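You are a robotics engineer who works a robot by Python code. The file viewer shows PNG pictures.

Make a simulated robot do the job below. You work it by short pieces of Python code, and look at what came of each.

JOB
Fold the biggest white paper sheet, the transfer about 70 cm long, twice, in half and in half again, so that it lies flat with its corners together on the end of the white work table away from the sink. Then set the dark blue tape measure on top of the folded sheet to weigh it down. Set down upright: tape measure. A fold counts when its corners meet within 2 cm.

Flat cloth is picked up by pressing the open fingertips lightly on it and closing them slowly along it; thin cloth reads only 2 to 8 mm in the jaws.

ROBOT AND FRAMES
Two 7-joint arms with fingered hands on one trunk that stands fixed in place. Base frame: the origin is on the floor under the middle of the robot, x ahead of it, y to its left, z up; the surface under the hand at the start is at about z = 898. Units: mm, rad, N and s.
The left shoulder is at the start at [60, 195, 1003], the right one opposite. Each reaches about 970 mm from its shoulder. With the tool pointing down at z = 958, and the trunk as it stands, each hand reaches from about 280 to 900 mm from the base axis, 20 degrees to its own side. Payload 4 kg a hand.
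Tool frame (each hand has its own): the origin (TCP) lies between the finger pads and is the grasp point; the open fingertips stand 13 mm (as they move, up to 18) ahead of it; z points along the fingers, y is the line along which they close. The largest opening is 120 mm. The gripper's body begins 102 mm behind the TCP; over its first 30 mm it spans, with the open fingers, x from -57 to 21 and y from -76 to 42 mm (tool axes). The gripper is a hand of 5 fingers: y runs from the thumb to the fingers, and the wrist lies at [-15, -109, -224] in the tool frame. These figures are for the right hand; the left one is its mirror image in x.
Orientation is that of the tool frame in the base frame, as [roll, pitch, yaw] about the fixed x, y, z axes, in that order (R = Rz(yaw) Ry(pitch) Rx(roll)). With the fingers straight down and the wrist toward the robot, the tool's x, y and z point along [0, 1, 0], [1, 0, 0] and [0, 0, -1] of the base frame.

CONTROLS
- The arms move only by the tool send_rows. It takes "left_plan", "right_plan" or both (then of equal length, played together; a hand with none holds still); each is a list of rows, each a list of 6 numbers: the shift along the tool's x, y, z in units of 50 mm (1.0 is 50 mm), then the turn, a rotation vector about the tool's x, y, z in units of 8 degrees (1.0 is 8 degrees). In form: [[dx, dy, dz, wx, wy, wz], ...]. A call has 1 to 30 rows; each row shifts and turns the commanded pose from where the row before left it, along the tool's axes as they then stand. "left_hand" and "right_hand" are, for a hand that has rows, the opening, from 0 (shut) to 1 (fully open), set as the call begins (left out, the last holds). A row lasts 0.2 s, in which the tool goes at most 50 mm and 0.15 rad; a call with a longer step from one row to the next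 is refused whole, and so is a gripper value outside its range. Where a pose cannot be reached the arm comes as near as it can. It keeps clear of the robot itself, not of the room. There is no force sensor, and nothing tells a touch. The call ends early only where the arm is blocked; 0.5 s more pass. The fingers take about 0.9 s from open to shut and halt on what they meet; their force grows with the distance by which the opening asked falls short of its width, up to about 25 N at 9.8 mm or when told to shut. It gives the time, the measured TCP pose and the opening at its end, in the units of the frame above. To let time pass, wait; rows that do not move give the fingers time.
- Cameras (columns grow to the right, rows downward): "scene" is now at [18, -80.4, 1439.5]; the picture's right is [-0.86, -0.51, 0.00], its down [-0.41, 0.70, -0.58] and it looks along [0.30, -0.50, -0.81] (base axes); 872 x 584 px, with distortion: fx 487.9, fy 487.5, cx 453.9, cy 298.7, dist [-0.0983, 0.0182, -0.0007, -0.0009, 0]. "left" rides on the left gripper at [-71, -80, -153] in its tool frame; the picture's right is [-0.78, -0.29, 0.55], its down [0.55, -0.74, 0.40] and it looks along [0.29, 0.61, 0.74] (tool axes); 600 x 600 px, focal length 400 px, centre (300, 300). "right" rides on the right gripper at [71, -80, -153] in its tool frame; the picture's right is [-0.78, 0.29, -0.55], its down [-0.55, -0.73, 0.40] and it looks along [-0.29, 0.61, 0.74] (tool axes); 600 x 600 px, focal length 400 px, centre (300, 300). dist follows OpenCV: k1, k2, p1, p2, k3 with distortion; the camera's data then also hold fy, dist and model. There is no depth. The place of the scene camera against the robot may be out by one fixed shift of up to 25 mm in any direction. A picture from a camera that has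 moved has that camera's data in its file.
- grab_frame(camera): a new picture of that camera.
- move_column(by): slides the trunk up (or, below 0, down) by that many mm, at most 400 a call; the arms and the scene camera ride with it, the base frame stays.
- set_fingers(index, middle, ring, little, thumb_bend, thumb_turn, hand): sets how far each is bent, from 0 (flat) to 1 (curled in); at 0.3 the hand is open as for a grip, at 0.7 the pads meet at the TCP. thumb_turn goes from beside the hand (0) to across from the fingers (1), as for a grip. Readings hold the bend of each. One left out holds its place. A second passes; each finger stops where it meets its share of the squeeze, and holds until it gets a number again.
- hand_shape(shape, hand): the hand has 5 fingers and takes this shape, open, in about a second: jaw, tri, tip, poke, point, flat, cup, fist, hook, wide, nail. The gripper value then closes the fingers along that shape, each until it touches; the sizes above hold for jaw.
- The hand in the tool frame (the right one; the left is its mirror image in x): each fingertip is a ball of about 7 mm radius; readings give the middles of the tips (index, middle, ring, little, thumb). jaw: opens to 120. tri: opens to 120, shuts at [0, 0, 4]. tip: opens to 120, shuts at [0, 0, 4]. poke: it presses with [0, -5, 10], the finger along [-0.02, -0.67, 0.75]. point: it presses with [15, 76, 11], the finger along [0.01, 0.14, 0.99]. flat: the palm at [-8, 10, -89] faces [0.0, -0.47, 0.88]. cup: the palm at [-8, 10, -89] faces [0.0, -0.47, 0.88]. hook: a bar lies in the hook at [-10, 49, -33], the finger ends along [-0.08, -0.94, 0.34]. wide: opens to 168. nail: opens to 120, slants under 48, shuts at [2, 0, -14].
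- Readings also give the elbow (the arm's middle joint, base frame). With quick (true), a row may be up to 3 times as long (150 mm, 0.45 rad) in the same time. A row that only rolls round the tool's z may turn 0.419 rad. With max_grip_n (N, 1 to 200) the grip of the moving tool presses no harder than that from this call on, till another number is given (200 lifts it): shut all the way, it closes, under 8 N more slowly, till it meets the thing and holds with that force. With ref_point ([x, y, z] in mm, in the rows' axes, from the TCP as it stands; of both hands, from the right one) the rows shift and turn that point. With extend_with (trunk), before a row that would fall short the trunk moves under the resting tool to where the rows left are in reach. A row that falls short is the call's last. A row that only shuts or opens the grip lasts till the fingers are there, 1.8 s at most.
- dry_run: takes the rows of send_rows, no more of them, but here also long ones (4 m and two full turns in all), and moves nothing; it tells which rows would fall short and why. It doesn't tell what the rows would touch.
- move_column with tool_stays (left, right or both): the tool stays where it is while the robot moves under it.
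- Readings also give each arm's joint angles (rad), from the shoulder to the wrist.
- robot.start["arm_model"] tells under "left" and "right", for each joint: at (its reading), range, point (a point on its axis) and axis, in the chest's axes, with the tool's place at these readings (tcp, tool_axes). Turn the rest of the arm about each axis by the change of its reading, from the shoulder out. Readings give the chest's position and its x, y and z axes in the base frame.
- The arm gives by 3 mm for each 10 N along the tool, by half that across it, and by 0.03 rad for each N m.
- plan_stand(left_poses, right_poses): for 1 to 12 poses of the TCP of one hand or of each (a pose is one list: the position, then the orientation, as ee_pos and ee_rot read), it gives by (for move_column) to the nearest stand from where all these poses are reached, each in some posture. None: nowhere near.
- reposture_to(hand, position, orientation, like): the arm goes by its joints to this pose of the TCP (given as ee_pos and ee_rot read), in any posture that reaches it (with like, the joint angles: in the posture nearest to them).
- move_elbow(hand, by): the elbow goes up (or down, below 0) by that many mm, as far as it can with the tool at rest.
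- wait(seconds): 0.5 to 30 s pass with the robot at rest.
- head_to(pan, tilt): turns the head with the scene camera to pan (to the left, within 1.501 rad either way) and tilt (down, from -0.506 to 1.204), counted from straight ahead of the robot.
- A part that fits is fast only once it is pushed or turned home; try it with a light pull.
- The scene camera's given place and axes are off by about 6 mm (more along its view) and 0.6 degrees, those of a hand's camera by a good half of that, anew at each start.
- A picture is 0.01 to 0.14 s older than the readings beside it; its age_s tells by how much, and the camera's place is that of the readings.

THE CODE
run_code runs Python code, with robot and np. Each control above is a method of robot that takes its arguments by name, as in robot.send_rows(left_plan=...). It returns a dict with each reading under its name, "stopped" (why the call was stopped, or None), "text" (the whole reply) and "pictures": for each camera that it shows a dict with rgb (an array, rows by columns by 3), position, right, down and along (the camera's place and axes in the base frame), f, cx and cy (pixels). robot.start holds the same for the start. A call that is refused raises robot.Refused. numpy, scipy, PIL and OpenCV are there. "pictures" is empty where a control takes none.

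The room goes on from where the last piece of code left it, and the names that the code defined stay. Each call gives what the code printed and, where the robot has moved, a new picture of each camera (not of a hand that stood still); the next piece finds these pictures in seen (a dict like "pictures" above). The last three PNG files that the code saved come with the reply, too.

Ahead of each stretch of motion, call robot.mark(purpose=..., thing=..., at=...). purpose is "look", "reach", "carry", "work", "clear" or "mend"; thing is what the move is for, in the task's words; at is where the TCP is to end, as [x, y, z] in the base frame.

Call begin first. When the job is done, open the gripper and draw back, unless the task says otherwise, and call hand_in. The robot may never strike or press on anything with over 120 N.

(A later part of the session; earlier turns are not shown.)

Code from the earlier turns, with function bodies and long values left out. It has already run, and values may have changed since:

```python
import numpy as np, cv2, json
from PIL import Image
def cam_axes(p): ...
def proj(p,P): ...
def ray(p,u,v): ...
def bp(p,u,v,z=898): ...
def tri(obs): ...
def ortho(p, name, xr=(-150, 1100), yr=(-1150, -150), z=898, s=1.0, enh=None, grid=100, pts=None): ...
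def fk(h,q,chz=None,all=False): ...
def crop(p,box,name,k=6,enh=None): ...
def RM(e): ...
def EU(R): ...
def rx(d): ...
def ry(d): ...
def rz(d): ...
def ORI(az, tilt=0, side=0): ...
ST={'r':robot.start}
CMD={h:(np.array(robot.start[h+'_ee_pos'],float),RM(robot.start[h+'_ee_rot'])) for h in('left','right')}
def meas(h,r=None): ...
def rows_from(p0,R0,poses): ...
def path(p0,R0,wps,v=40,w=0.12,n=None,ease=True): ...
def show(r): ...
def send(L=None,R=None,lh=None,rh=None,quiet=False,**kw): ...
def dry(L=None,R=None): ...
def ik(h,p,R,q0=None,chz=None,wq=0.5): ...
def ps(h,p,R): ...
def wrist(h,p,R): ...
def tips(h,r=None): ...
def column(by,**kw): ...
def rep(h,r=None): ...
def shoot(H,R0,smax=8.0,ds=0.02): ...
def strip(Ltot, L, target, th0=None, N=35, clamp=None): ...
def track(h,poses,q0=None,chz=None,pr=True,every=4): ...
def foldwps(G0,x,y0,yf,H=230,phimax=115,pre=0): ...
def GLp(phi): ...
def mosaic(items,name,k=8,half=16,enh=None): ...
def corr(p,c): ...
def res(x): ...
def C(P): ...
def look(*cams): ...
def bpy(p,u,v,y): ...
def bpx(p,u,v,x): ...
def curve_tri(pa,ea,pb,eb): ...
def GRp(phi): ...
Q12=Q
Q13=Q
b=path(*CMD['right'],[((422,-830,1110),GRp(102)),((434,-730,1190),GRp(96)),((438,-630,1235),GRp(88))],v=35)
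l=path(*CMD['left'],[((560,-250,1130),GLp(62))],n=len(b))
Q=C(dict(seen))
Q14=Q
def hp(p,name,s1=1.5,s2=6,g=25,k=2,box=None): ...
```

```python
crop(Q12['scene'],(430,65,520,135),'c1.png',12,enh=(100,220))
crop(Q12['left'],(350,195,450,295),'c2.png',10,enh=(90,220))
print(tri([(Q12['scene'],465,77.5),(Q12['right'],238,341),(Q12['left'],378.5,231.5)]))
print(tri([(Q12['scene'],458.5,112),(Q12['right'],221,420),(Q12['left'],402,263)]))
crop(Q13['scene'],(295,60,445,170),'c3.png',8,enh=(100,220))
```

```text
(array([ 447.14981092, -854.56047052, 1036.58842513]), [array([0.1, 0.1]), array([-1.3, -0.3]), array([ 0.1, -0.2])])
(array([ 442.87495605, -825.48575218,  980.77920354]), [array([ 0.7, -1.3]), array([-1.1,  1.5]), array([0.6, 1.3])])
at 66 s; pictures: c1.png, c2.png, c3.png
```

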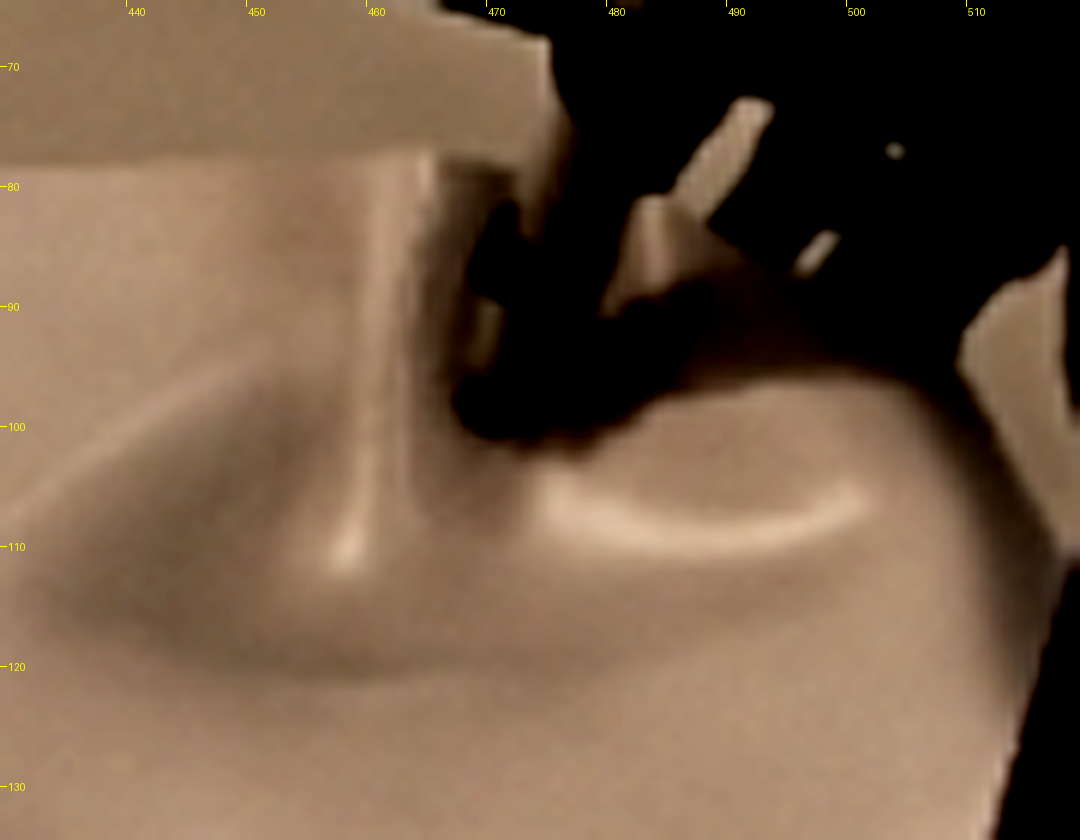

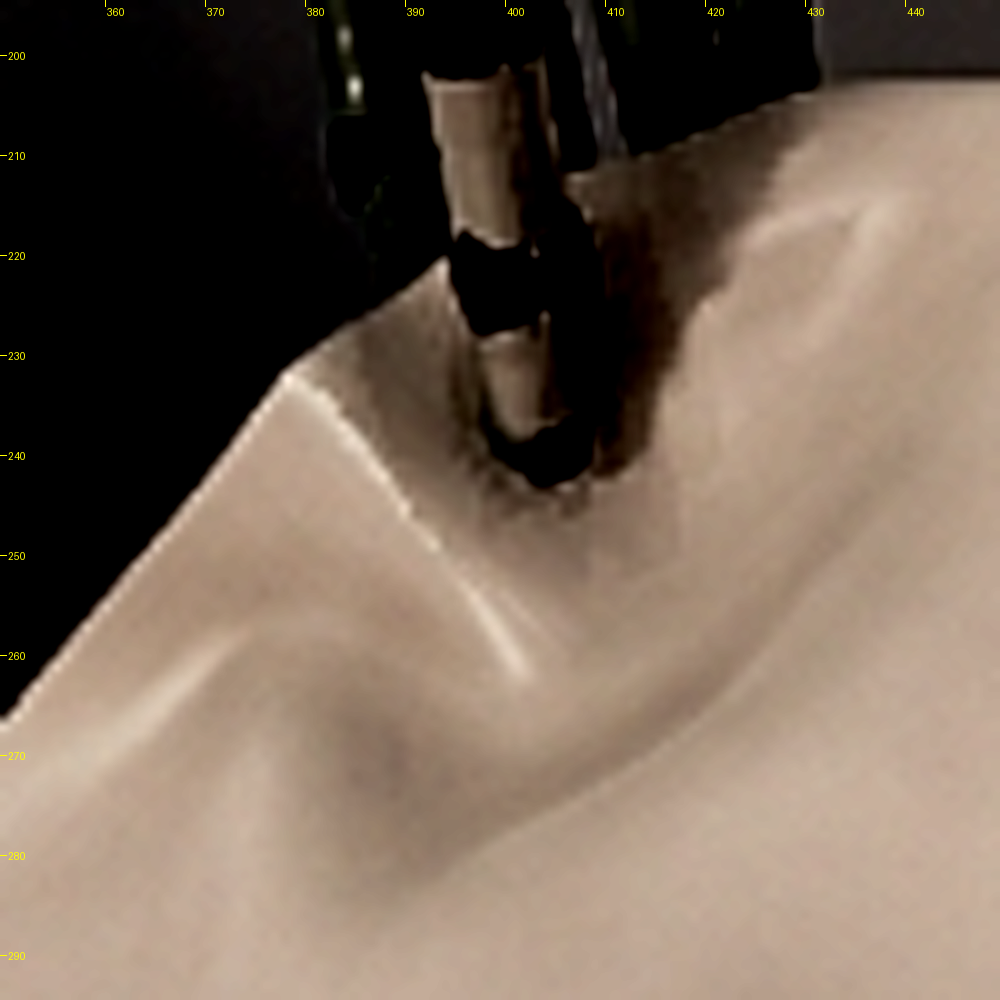

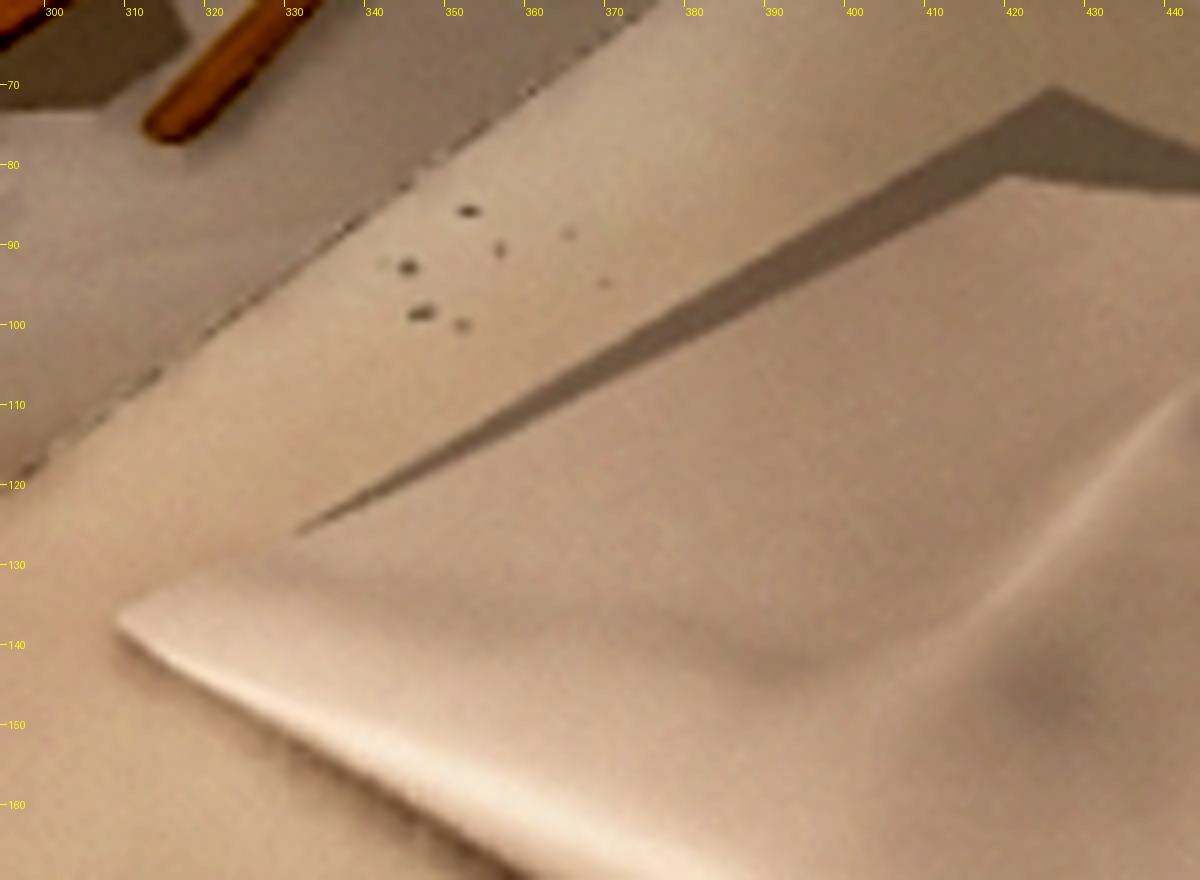

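```python
b=path(*CMD['right'],[((430,-480,1240),GRp(78)),((422,-350,1225),GRp(72))],v=30)
print(dry(R=b))
o=track('right',b,every=3)
```

```text
every row is in reach
right fingertips at the last pose, as now bent (base frame): [[430.0, -353.0, 1226.0], [414.0, -353.0, 1220.0], [396.0, -351.0, 1219.0], [377.0, -352.0, 1228.0], [424.0, -341.0, 1221.0]]
   0 [ 437. -615. 1236.] e 0 [ 1.28 -0.23  0.71  1.84 -0.8   0.73  1.5 ] elb [  67. -259. 1460.] wr [ 347. -495. 1435.]
   3 [ 433. -530. 1240.] e 0 [ 1.28 -0.46  0.8   2.08 -0.84  0.69  1.69] elb [  47. -179. 1466.] wr [ 342. -392. 1426.]
   6 [ 428. -446. 1239.] e 0 [ 1.24 -0.66  0.92  2.24 -0.83  0.72  1.84] elb [  23. -109. 1454.] wr [ 338. -292. 1413.]
   9 [ 423. -363. 1227.] e 0 [ 1.17 -0.81  1.09  2.34 -0.76  0.81  1.96] elb [  -4.  -60. 1434.] wr [ 332. -197. 1390.]
   10 [ 422. -350. 1225.] e 0 [ 1.16 -0.83  1.12  2.35 -0.74  0.82  1.98] elb [  -8.  -54. 1430.] wr [ 332. -183. 1386.]
at 67 s; pictures: scene
```

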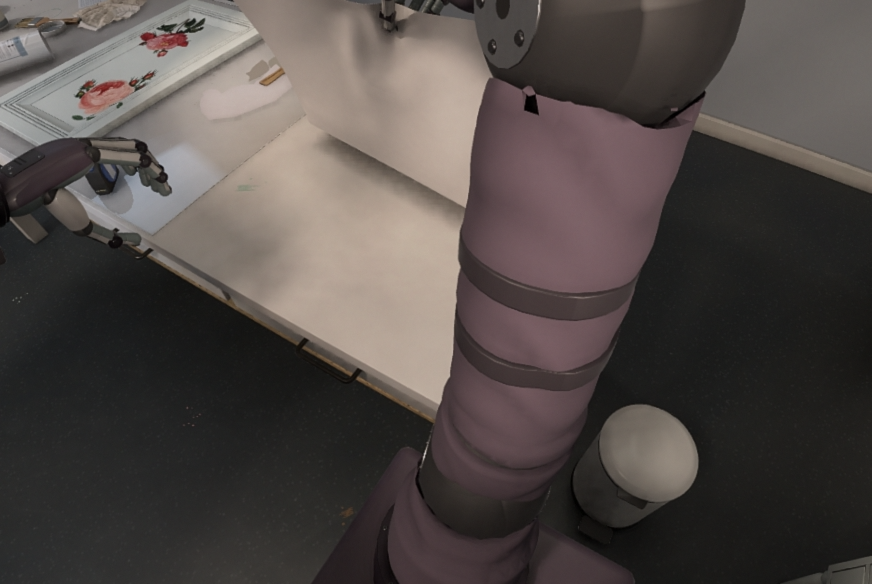

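```python
b=path(*CMD['right'],[((430,-500,1245),GRp(79)),((424,-390,1235),GRp(73))],v=26)
robot.mark(purpose='mend',thing='big white paper sheet',at=[424,-390,1235])
r=send(R=b); rep('right')
Q=look(); Q15=Q
Image.fromarray(Q['left']['rgb']).save('c1.png')
```

```text
left [ 560.  -248.1 1133.6] [ 2.649  0.077 -0.043] w 54.6 err [0.  1.9 3.6] 0.2 q [-0.62  0.77 -0.26  1.52 -1.92 -0.99  1.25] elb [ 290.  130. 1377.]
right [ 423.9 -389.2 1239. ] [ 2.831 -0.331  0.102] w 0.2 err [-0.1  0.8  4. ] 0.3 q [ 1.1  -0.72  0.99  2.32 -0.87  0.84  1.98] elb [ -12. -101. 1448.]
clock 69.9 chest [1.7, -0.4, 1112.8] stopped None
right [ 423.9 -389.2 1239. ] err [-0.1  0.8  4. ] w 0.2 tipz [1236.  1230.5 1229.7 1239.5 1232. ] tool [[5.8, 2.5, 6.2], [-11.5, 0.6, 5.5], [-0.4, -9.6, 4.5]]
at 70 s; pictures: scene, right, c1.png
```

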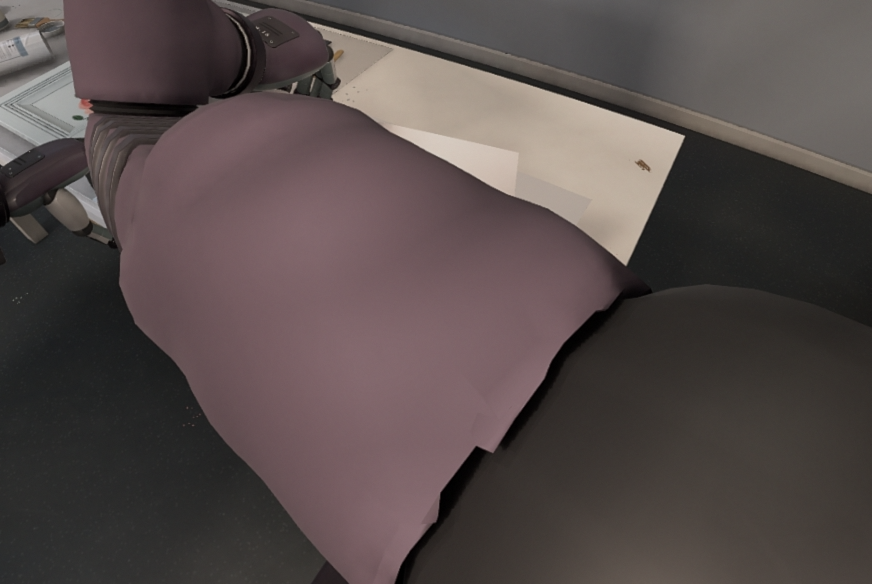

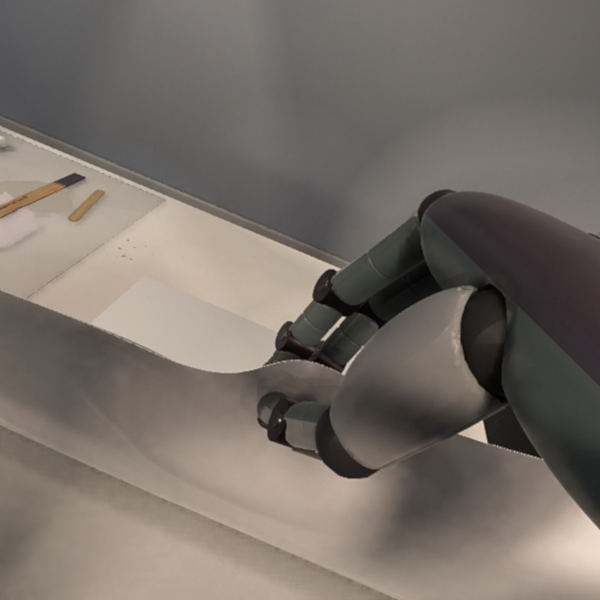

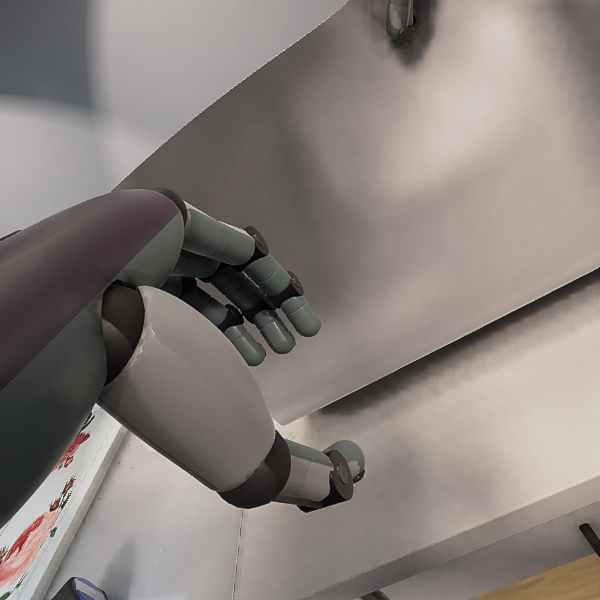

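```python
D=bp(Q['right'],146.5,275);Cc=bp(Q['scene'],591,200)
print('D',D.round(),'C',Cc.round(),np.linalg.norm(D-Cc),np.degrees(np.arctan2(*(D-Cc)[[1,0]])))
cr=np.array([(0,423),(100,469),(200,514),(300,557),(400,599)])
cl=np.array([(285,425),(350,394),(450,343),(530,303),(599,268)])
def plane(p,pts):
    n=np.cross(ray(p,*pts[0]),ray(p,*pts[-1])); return n/np.linalg.norm(n),np.array(p['position'])
n,o=plane(Q['right'],cr)
for u,v in cl:
    d=ray(Q['left'],u,v); c=Q['left']['position']; print((c+d*((o-c)@n)/(d@n)).round())
crop(Q['left'],(240,240,600,480),'c1.png',3,enh=(40,200))
crop(Q['right'],(0,240,600,600),'c2.png',2,enh=(60,200))
```

```text
D [ 700. -828.  898.] C [ 141. -810.  898.] 559.1623053858082 -1.8268660776317187
[ 705. -469.  947.]
[ 615. -467.  943.]
[ 490. -463.  943.]
[ 401. -460.  942.]
[ 332. -457.  942.]
at 70 s; pictures: c1.png, c2.png
```

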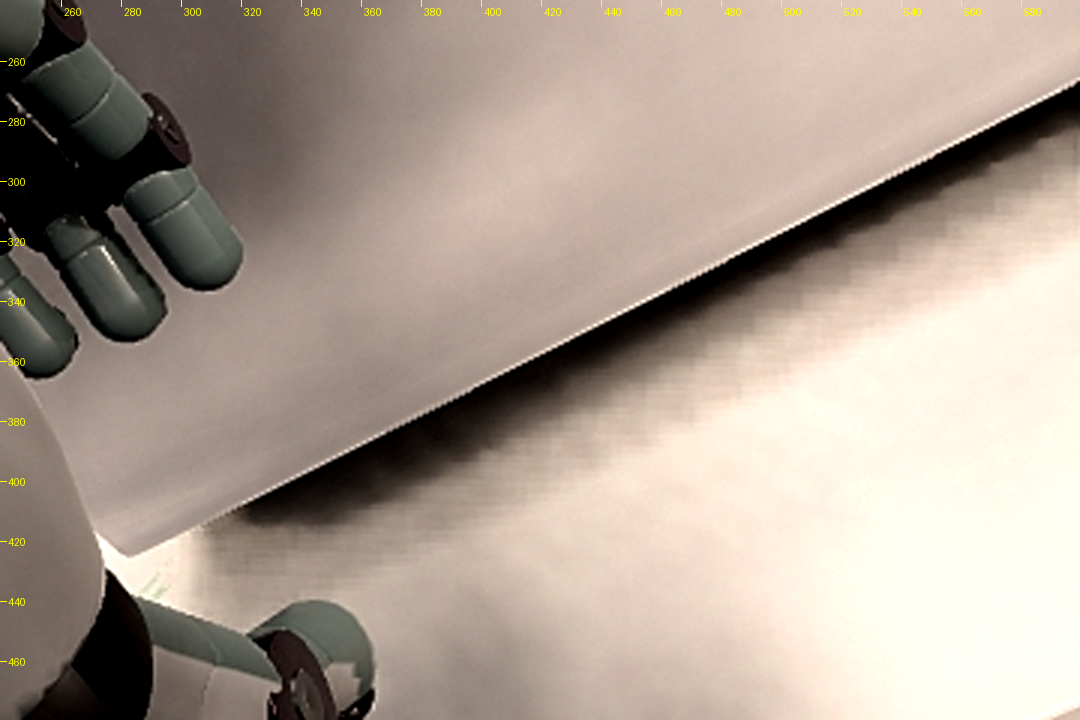

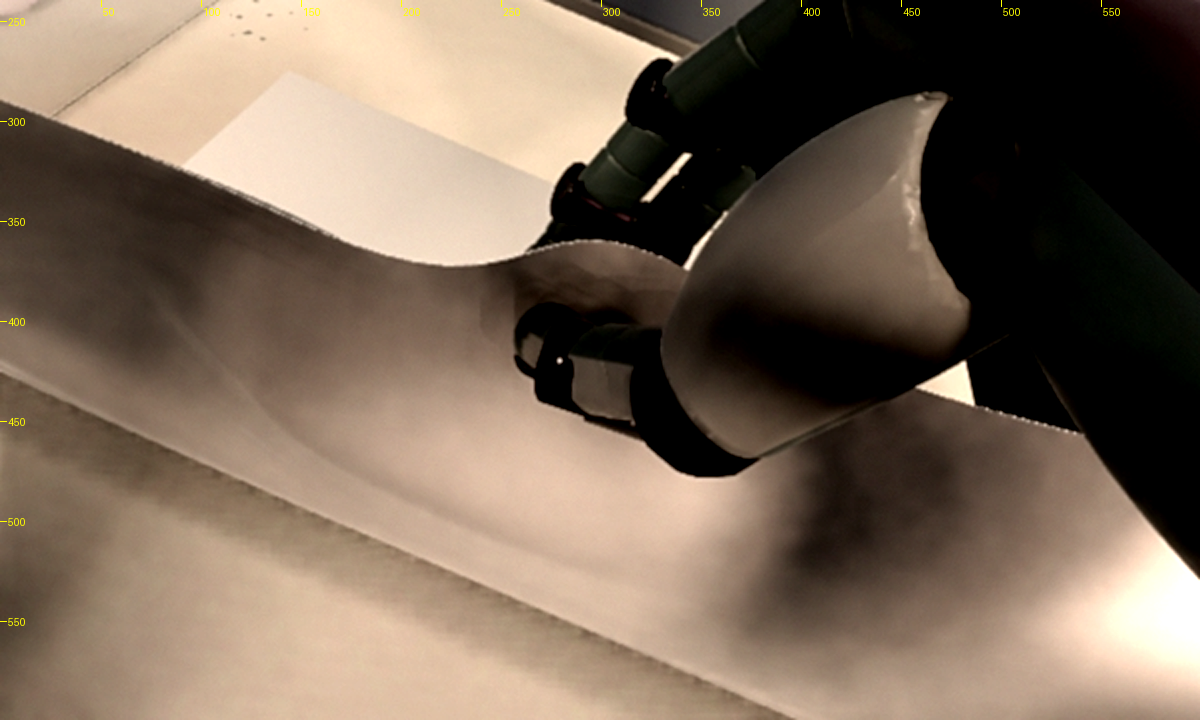

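```python
b=path(*CMD['right'],[((424,-500,1210),GRp(90)),((423,-620,1135),GRp(106)),((421,-700,1040),GRp(116)),((419,-728,985),GRp(118))],v=30,w=.1)
print(dry(R=b+[((419,-745,940),GRp(117))]))
robot.mark(purpose='work',thing='first fold of the big white paper sheet',at=[419,-728,985])
r=send(R=b); rep('right')
Q=look(); Q16=Q
ortho(Q['right'],'o_r.png',xr=(100,800),yr=(-950,-400),enh=(110,220),s=1.6)
ortho(Q['scene'],'o_s.png',xr=(0,850),yr=(-1000,-300),enh=(100,220),s=1.4)
Image.fromarray(Q['left']['rgb']).save('c1.png')
```

```text
every row is in reach
right fingertips at the last pose, as now bent (base frame): [[428.0, -745.0, 938.0], [412.0, -741.0, 935.0], [394.0, -739.0, 935.0], [375.0, -746.0, 941.0], [422.0, -733.0, 944.0]]
left [ 560.  -248.4 1133.6] [ 2.652  0.077 -0.043] w 54.6 err [0.  1.6 3.6] 0.1 q [-0.62  0.77 -0.26  1.52 -1.92 -1.    1.25] elb [ 286.  133. 1375.]
right [ 419.9 -726.3  988. ] [-2.627 -0.308 -0.166] w 0.2 err [0.9 1.7 3. ] 0.2 q [ 1.19  0.4   0.37  1.41 -0.33  0.78  0.98] elb [ 135. -444. 1354.]
clock 75.1 chest [1.1, -2.8, 1112.7] stopped None
right [ 419.9 -726.3  988. ] err [0.9 1.7 3. ] w 0.2 tipz [982.5 980.9 979.9 986.5 988.6] tool [[7.5, 4.3, 6.9], [-11.2, -1.0, 5.0], [-0.4, -9.6, 4.5]]
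at 75 s; pictures: scene, right, o_r.png, o_s.png, c1.png
```

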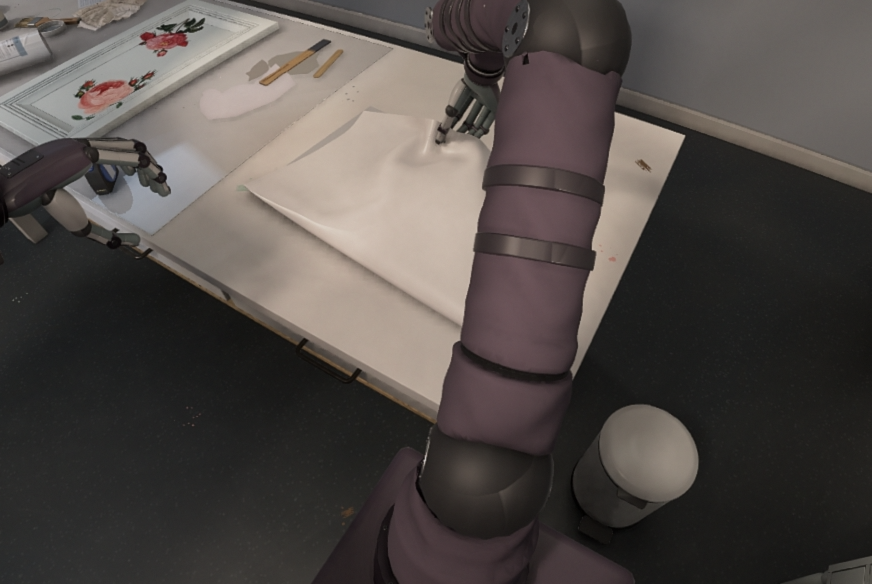

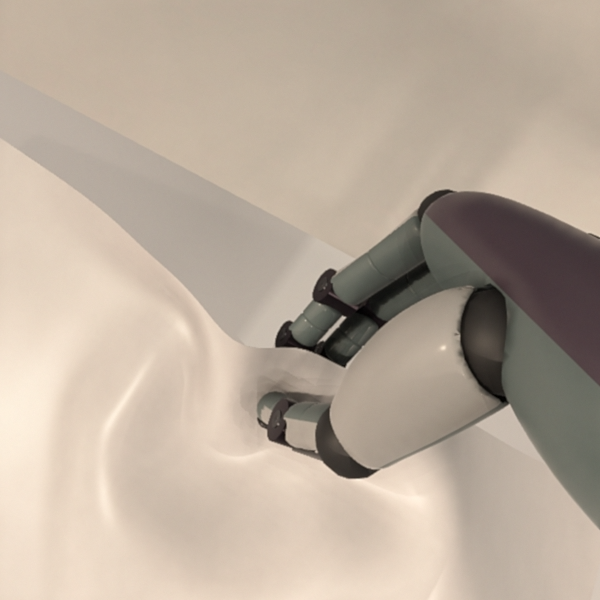

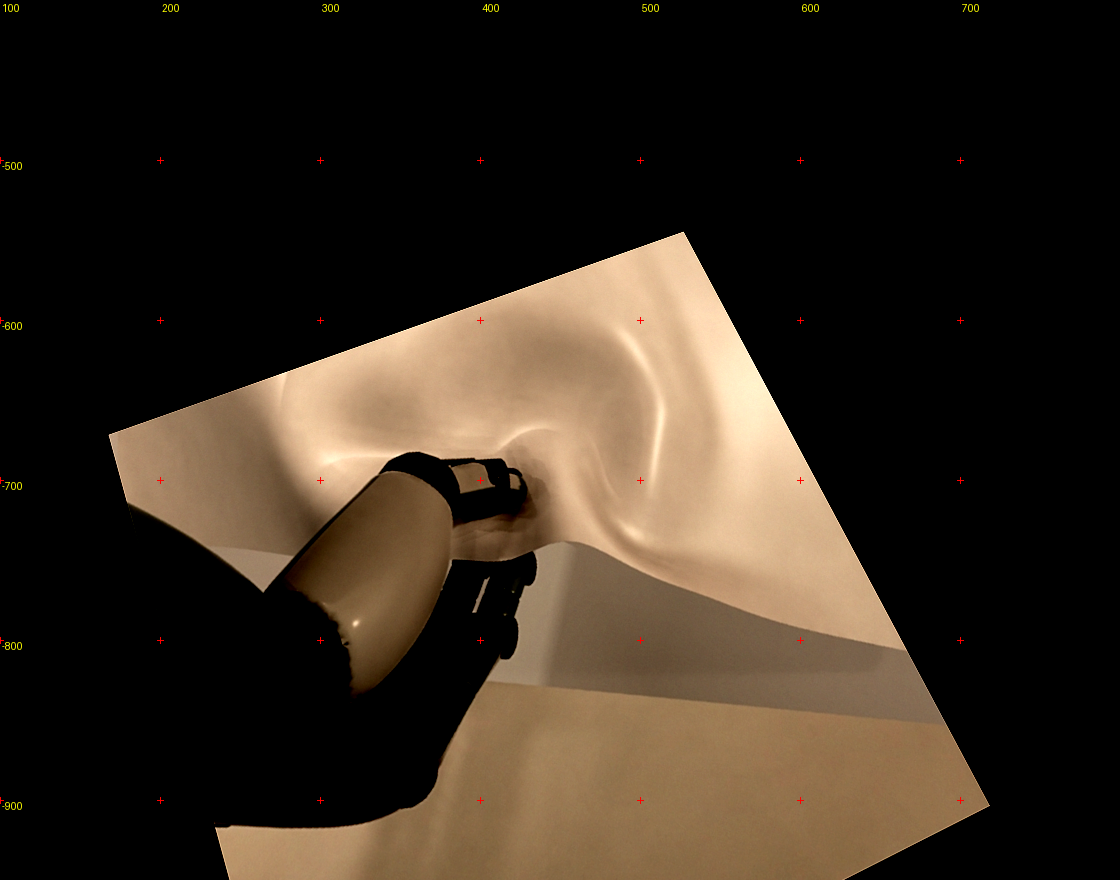

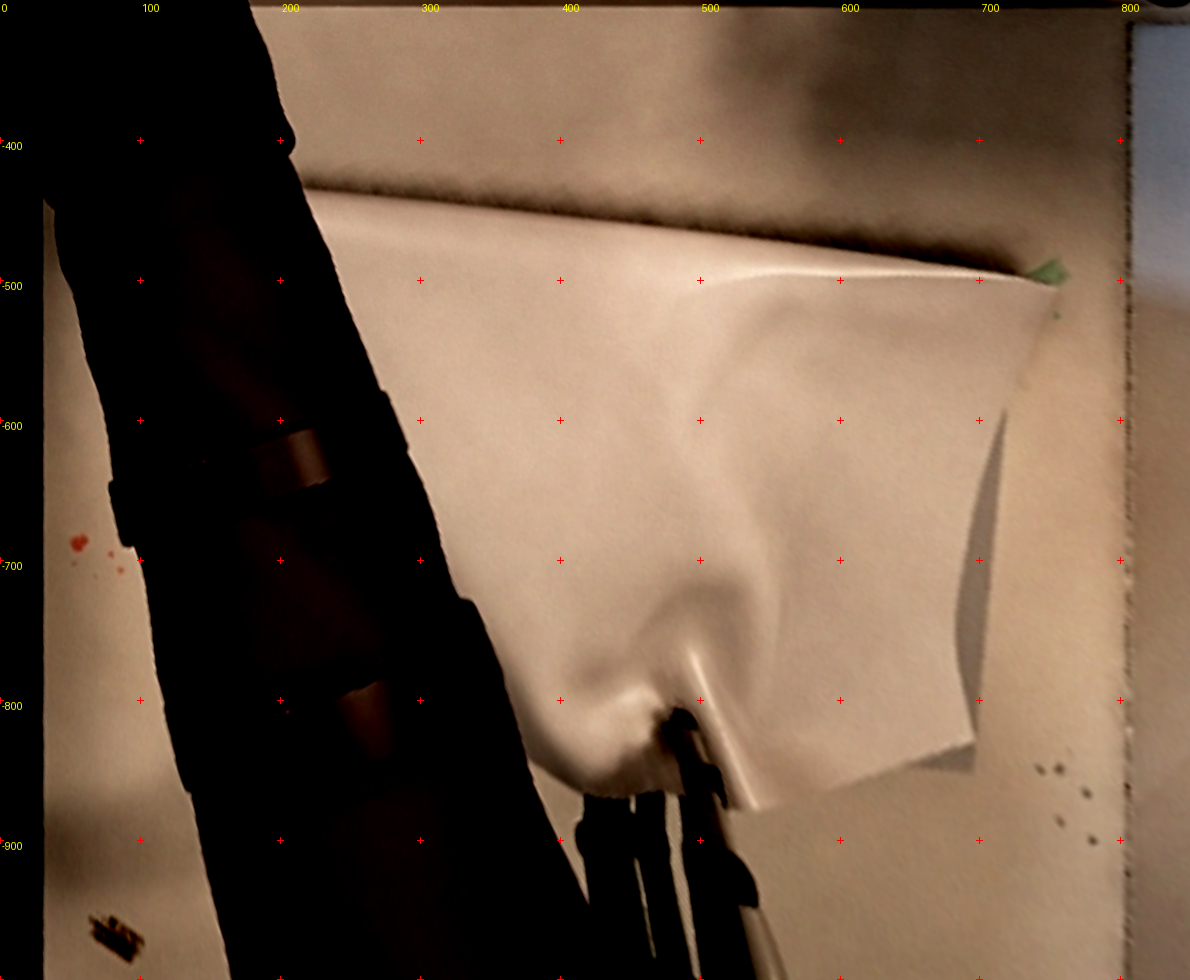

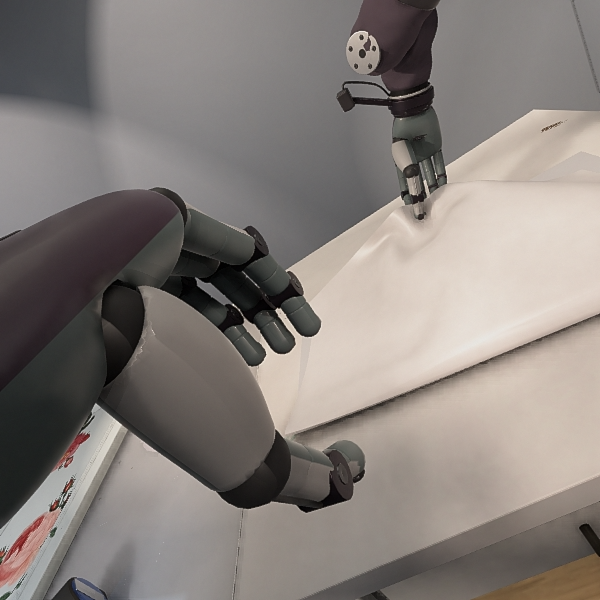

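```python
robot.mark(purpose='work',thing='first fold of the big white paper sheet',at=[419,-750,945])
r=robot.set_fingers(ring=0.24,hand='right'); ST['r']=r
print(r['right_bend'],r['right_fingertips'],r['right_width']); print(tips('right').round())
```

```text
[0.7, 0.71, 0.62, 0.72, 0.7, 1.0] [[7.5, 4.3, 6.9], [-11.2, -1.0, 5.0], [-27.6, 14.8, 6.4], [-42.8, 2.4, -15.2], [-0.4, -9.6, 4.5]] 0.3
[[ 429. -729.  983.]
 [ 411. -722.  981.]
 [ 396. -732.  967.]
 [ 374. -729.  987.]
 [ 421. -716.  989.]]
at 77 s; pictures: scene
```

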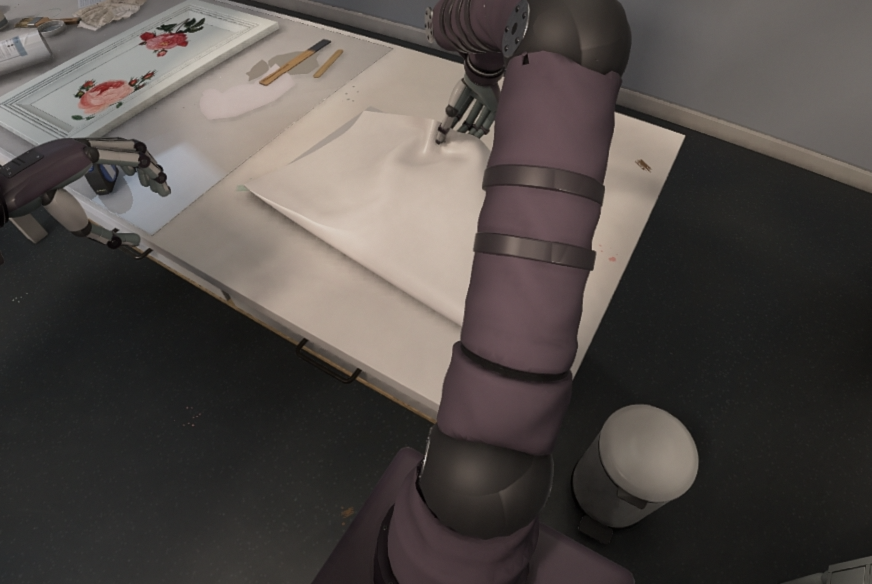

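```python
r=robot.wait(seconds=1.0); ST['r']=r
print(r['right_bend'],r['right_fingertips'],r['right_width'])
```

```text
[0.7, 0.71, 0.52, 0.72, 0.7, 1.0] [[7.5, 4.3, 6.9], [-11.2, -1.0, 5.0], [-24.8, 30.4, 9.2], [-42.8, 2.4, -15.2], [-0.4, -9.6, 4.5]] 0.3
at 78 s; pictures: scene
```

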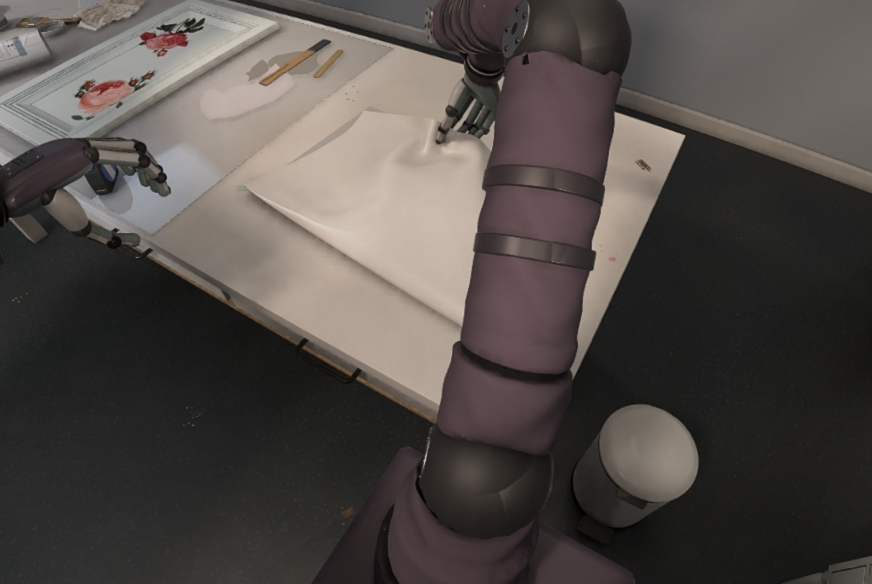

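```python
robot.mark(purpose='reach',thing='fold of the big white paper sheet',at=[450,-370,1000])
r=robot.hand_shape(shape='flat',hand='left'); ST['r']=r
print(r['left_fingertips'],r['left_bend'])
RLf=ORI(-93,3)
l=path(*CMD['left'],[((450,-365,1010),RLf)],v=30)
print(dry(L=l+[((450,-365,885),RLf)]))
r=send(L=l); print(r['right_bend'],r['right_fingertips']); print(tips('right').round()); print(tips('left').round())
```

```text
[[-11.6, 113.0, -20.7], [11.2, 126.0, -17.2], [33.8, 109.8, -16.6], [54.7, 89.7, -34.9], [-52.1, 72.6, -51.8]] [0.03, 0.01, 0.06, 0.07, 0.35, 0.19]
every row is in reach
left fingertips at the last pose, as now bent (base frame): [[432.0, -475.0, 915.0], [454.0, -490.0, 911.0], [477.0, -475.0, 911.0], [500.0, -454.0, 927.0], [394.0, -432.0, 944.0]]
left [ 449.2 -364.5 1014.5] [ 3.087e+00 -2.000e-03 -4.800e-02] w 0.0 err [-0.8  0.5  4.5] 0.3 q [-1.03  0.97 -0.4   1.49 -2.15 -0.72  1.59] elb [ 230.    9. 1363.]
right [ 420.  -726.5  988.1] [-2.627 -0.308 -0.166] w 0.4 err [1.  1.5 3.1] 0.2 q [ 1.19  0.4   0.36  1.41 -0.33  0.78  0.98] elb [ 137. -444. 1350.]
clock 80.7 chest [1.6, -2.5, 1111.9] stopped None
[0.7, 0.71, 0.3, 0.72, 0.69, 1.0] [[7.5, 4.3, 6.9], [-11.2, -1.0, 5.0], [-26.5, 67.7, 3.3], [-42.8, 2.4, -15.2], [-0.4, -9.6, 4.5]]
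[[ 429. -728.  983.]
 [ 411. -722.  981.]
 [ 396. -781.  946.]
 [ 375. -729.  987.]
 [ 421. -716.  989.]]
[[ 432. -479. 1047.]
 [ 454. -493. 1041.]
 [ 477. -483. 1046.]
 [ 501. -459. 1059.]
 [ 398. -435. 1072.]]
at 81 s; pictures: scene, left
```

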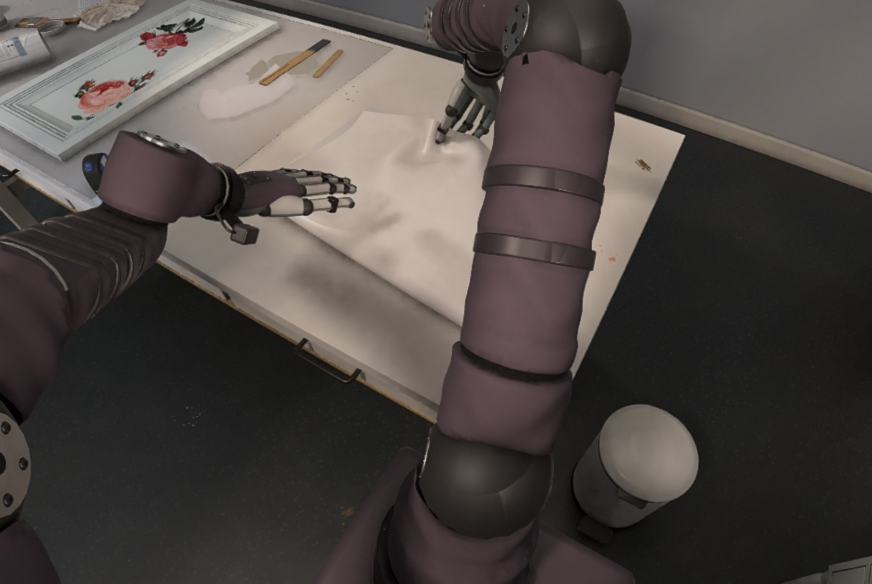

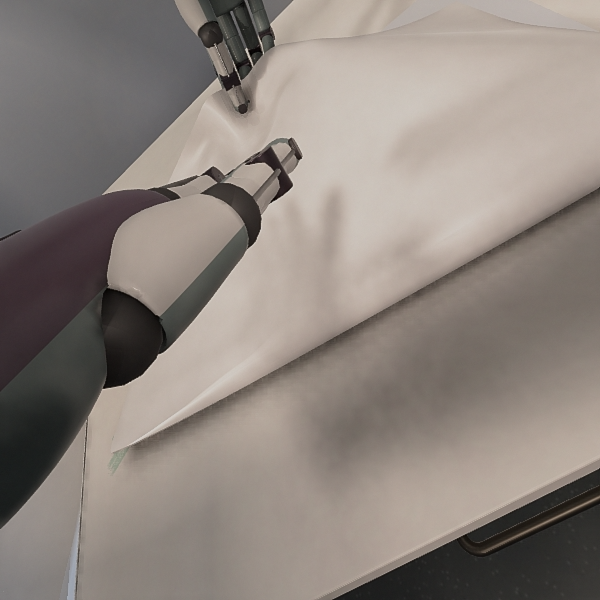

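```python
RF=rz(-5)@GRp(113)
robot.mark(purpose='work',thing='first fold of the big white paper sheet',at=[421,-747,942])
r=send(R=path(*CMD['right'],[((421,-745,958),RF)],v=12),quiet=True); rep('right'); print(r['right_bend'],r['right_fingertips']); T=tips('right'); print(T.round(1))
d=np.array([392,-810,903.5])-T[2]; d[0]=np.clip(d[0],-3,3); print(d)
r=send(R=path(*CMD['right'],[(CMD['right'][0]+d,RF)],v=7),quiet=True); rep('right'); print(r['right_bend'],r['right_fingertips']); print(tips('right').round(1))
Q=look(); Q17=Q
ortho(Q['right'],'o_r.png',xr=(100,800),yr=(-950,-400),enh=(110,220),s=1.6,pts=tips('right'))
ortho(Q['scene'],'o_s.png',xr=(0,850),yr=(-1000,-300),enh=(100,220),s=1.4)
Image.fromarray(Q['left']['rgb']).save('c1.png')
```

```text
right [ 423.6 -744.7  964.3] err [2.6 0.3 6.3] w 0.9 tipz [959.  956.9 925.6 962.9 965.7] tool [[7.5, 4.3, 6.9], [-11.2, -1.0, 5.0], [-0.2, -10.7, 3.3]]
[0.7, 0.71, 0.24, 0.72, 0.69, 1.0] [[7.5, 4.3, 6.9], [-11.2, -1.0, 5.0], [-28.1, 78.2, -1.6], [-42.8, 2.4, -15.2], [-0.2, -10.7, 3.3]]
[[ 432.8 -747.9  959. ]
 [ 415.2 -739.7  956.9]
 [ 391.1 -810.7  925.6]
 [ 378.2 -743.   962.9]
 [ 425.5 -733.7  965.7]]
[  0.8771613    0.70308826 -22.11878578]
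right [ 422.6 -745.6  943. ] err [ 0.7 -1.3  7.1] w 0.9 tipz [937.7 936.  905.8 941.9 944.1] tool [[7.5, 4.3, 6.9], [-10.5, -1.1, 4.7], [-0.2, -10.7, 3.3]]
[0.7, 0.72, 0.25, 0.72, 0.69, 1.0] [[7.5, 4.3, 6.9], [-10.5, -1.1, 4.7], [-28.1, 76.2, -0.6], [-42.8, 2.4, -15.2], [-0.2, -10.7, 3.3]]
[[ 431.7 -748.9  937.7]
 [ 414.7 -740.8  936. ]
 [ 390.2 -810.1  905.8]
 [ 377.2 -743.8  941.9]
 [ 424.5 -734.6  944.1]]
at 84 s; pictures: scene, right, o_r.png, o_s.png, c1.png
```

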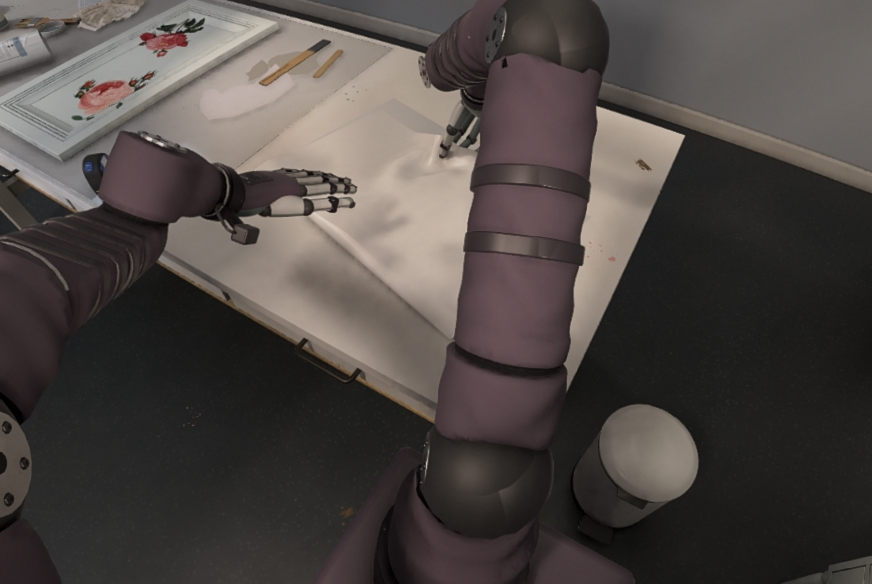

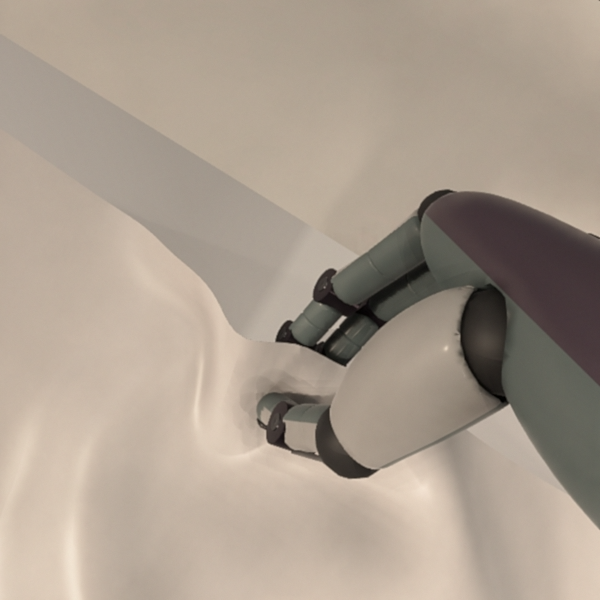

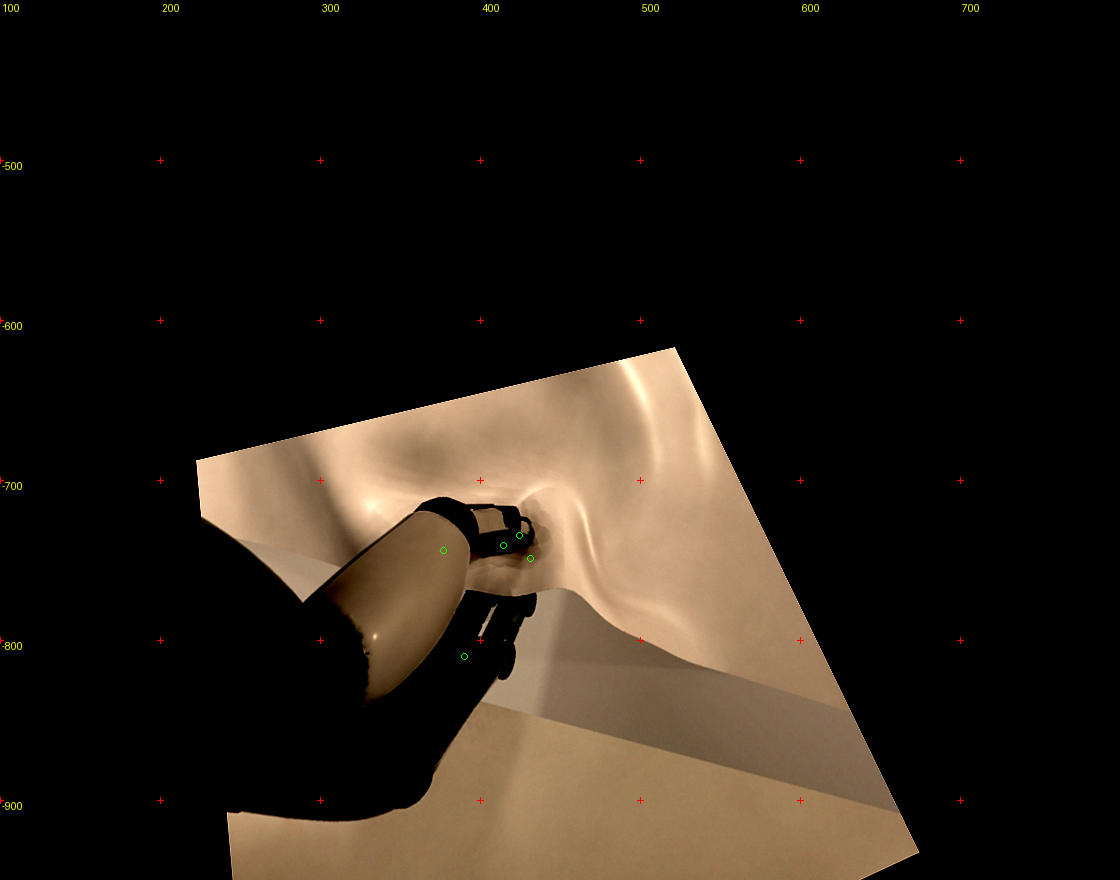

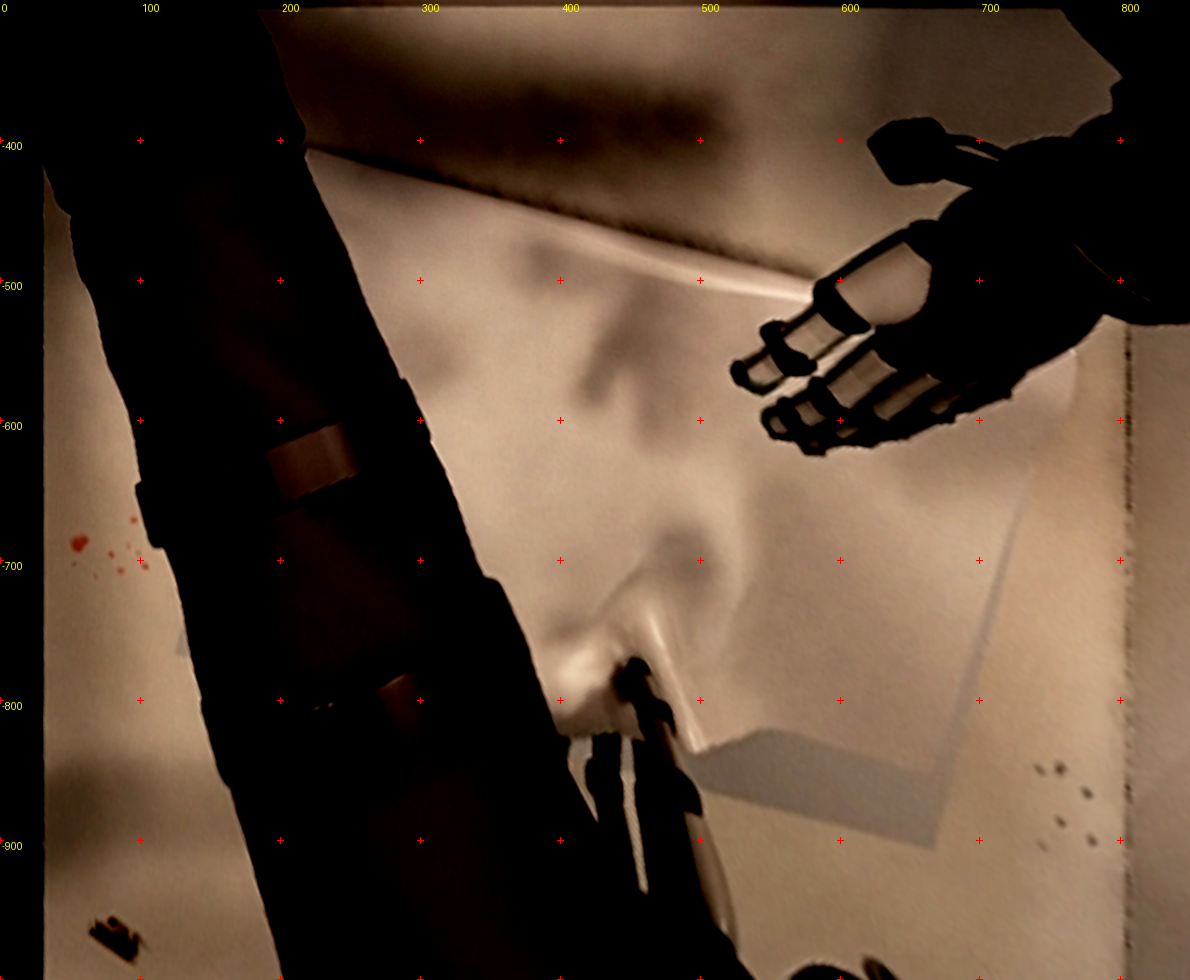

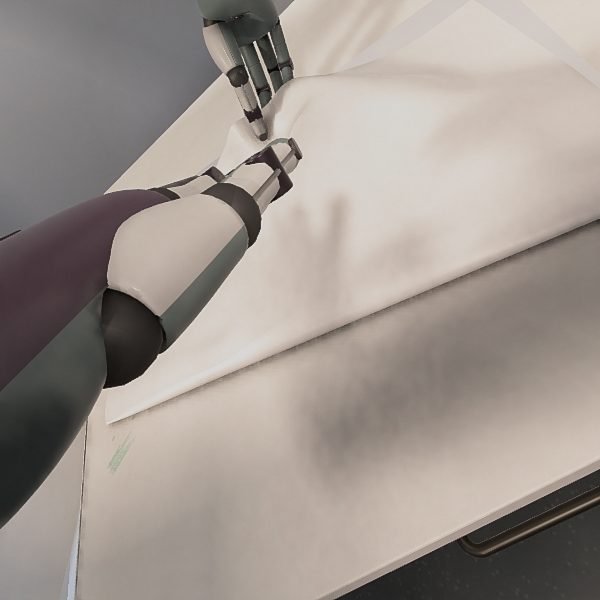

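```python
robot.mark(purpose='mend',thing='first fold of the big white paper sheet',at=[428,-742,948])
RF=rz(8)@GRp(113)
r=send(R=[(CMD['right'][0]+[0,0,8],CMD['right'][1])],quiet=True)
r=robot.set_fingers(ring=0.17,hand='right'); ST['r']=r
r=send(R=path(*CMD['right'],[((428,-742,945),RF)],w=.04),quiet=True); rep('right'); print(r['right_bend'],r['right_fingertips']); print(tips('right').round(1))
Q=look(); Q18=Q
ortho(Q['right'],'o_r.png',xr=(100,800),yr=(-950,-400),enh=(110,220),s=1.6,pts=tips('right'))
ortho(Q['scene'],'o_s.png',xr=(0,850),yr=(-1000,-300),enh=(100,220),s=1.4)
```

```text
right [ 430.  -741.6  948.9] err [2.  0.4 3.9] w 0.8 tipz [943.1 941.4 906.5 947.7 949.4] tool [[5.4, 4.4, 6.7], [-11.3, -0.6, 4.9], [0.2, -9.7, 4.0]]
[0.7, 0.72, 0.17, 0.72, 0.69, 1.0] [[5.4, 4.4, 6.7], [-11.3, -0.6, 4.9], [-30.0, 92.8, -4.5], [-42.8, 2.4, -15.2], [0.2, -9.7, 4.0]]
[[ 437.6 -742.8  943.1]
 [ 420.6 -739.   941.4]
 [ 412.4 -827.8  906.5]
 [ 385.3 -750.1  947.7]
 [ 430.1 -731.1  949.4]]
at 87 s; pictures: scene, right, o_r.png, o_s.png
```

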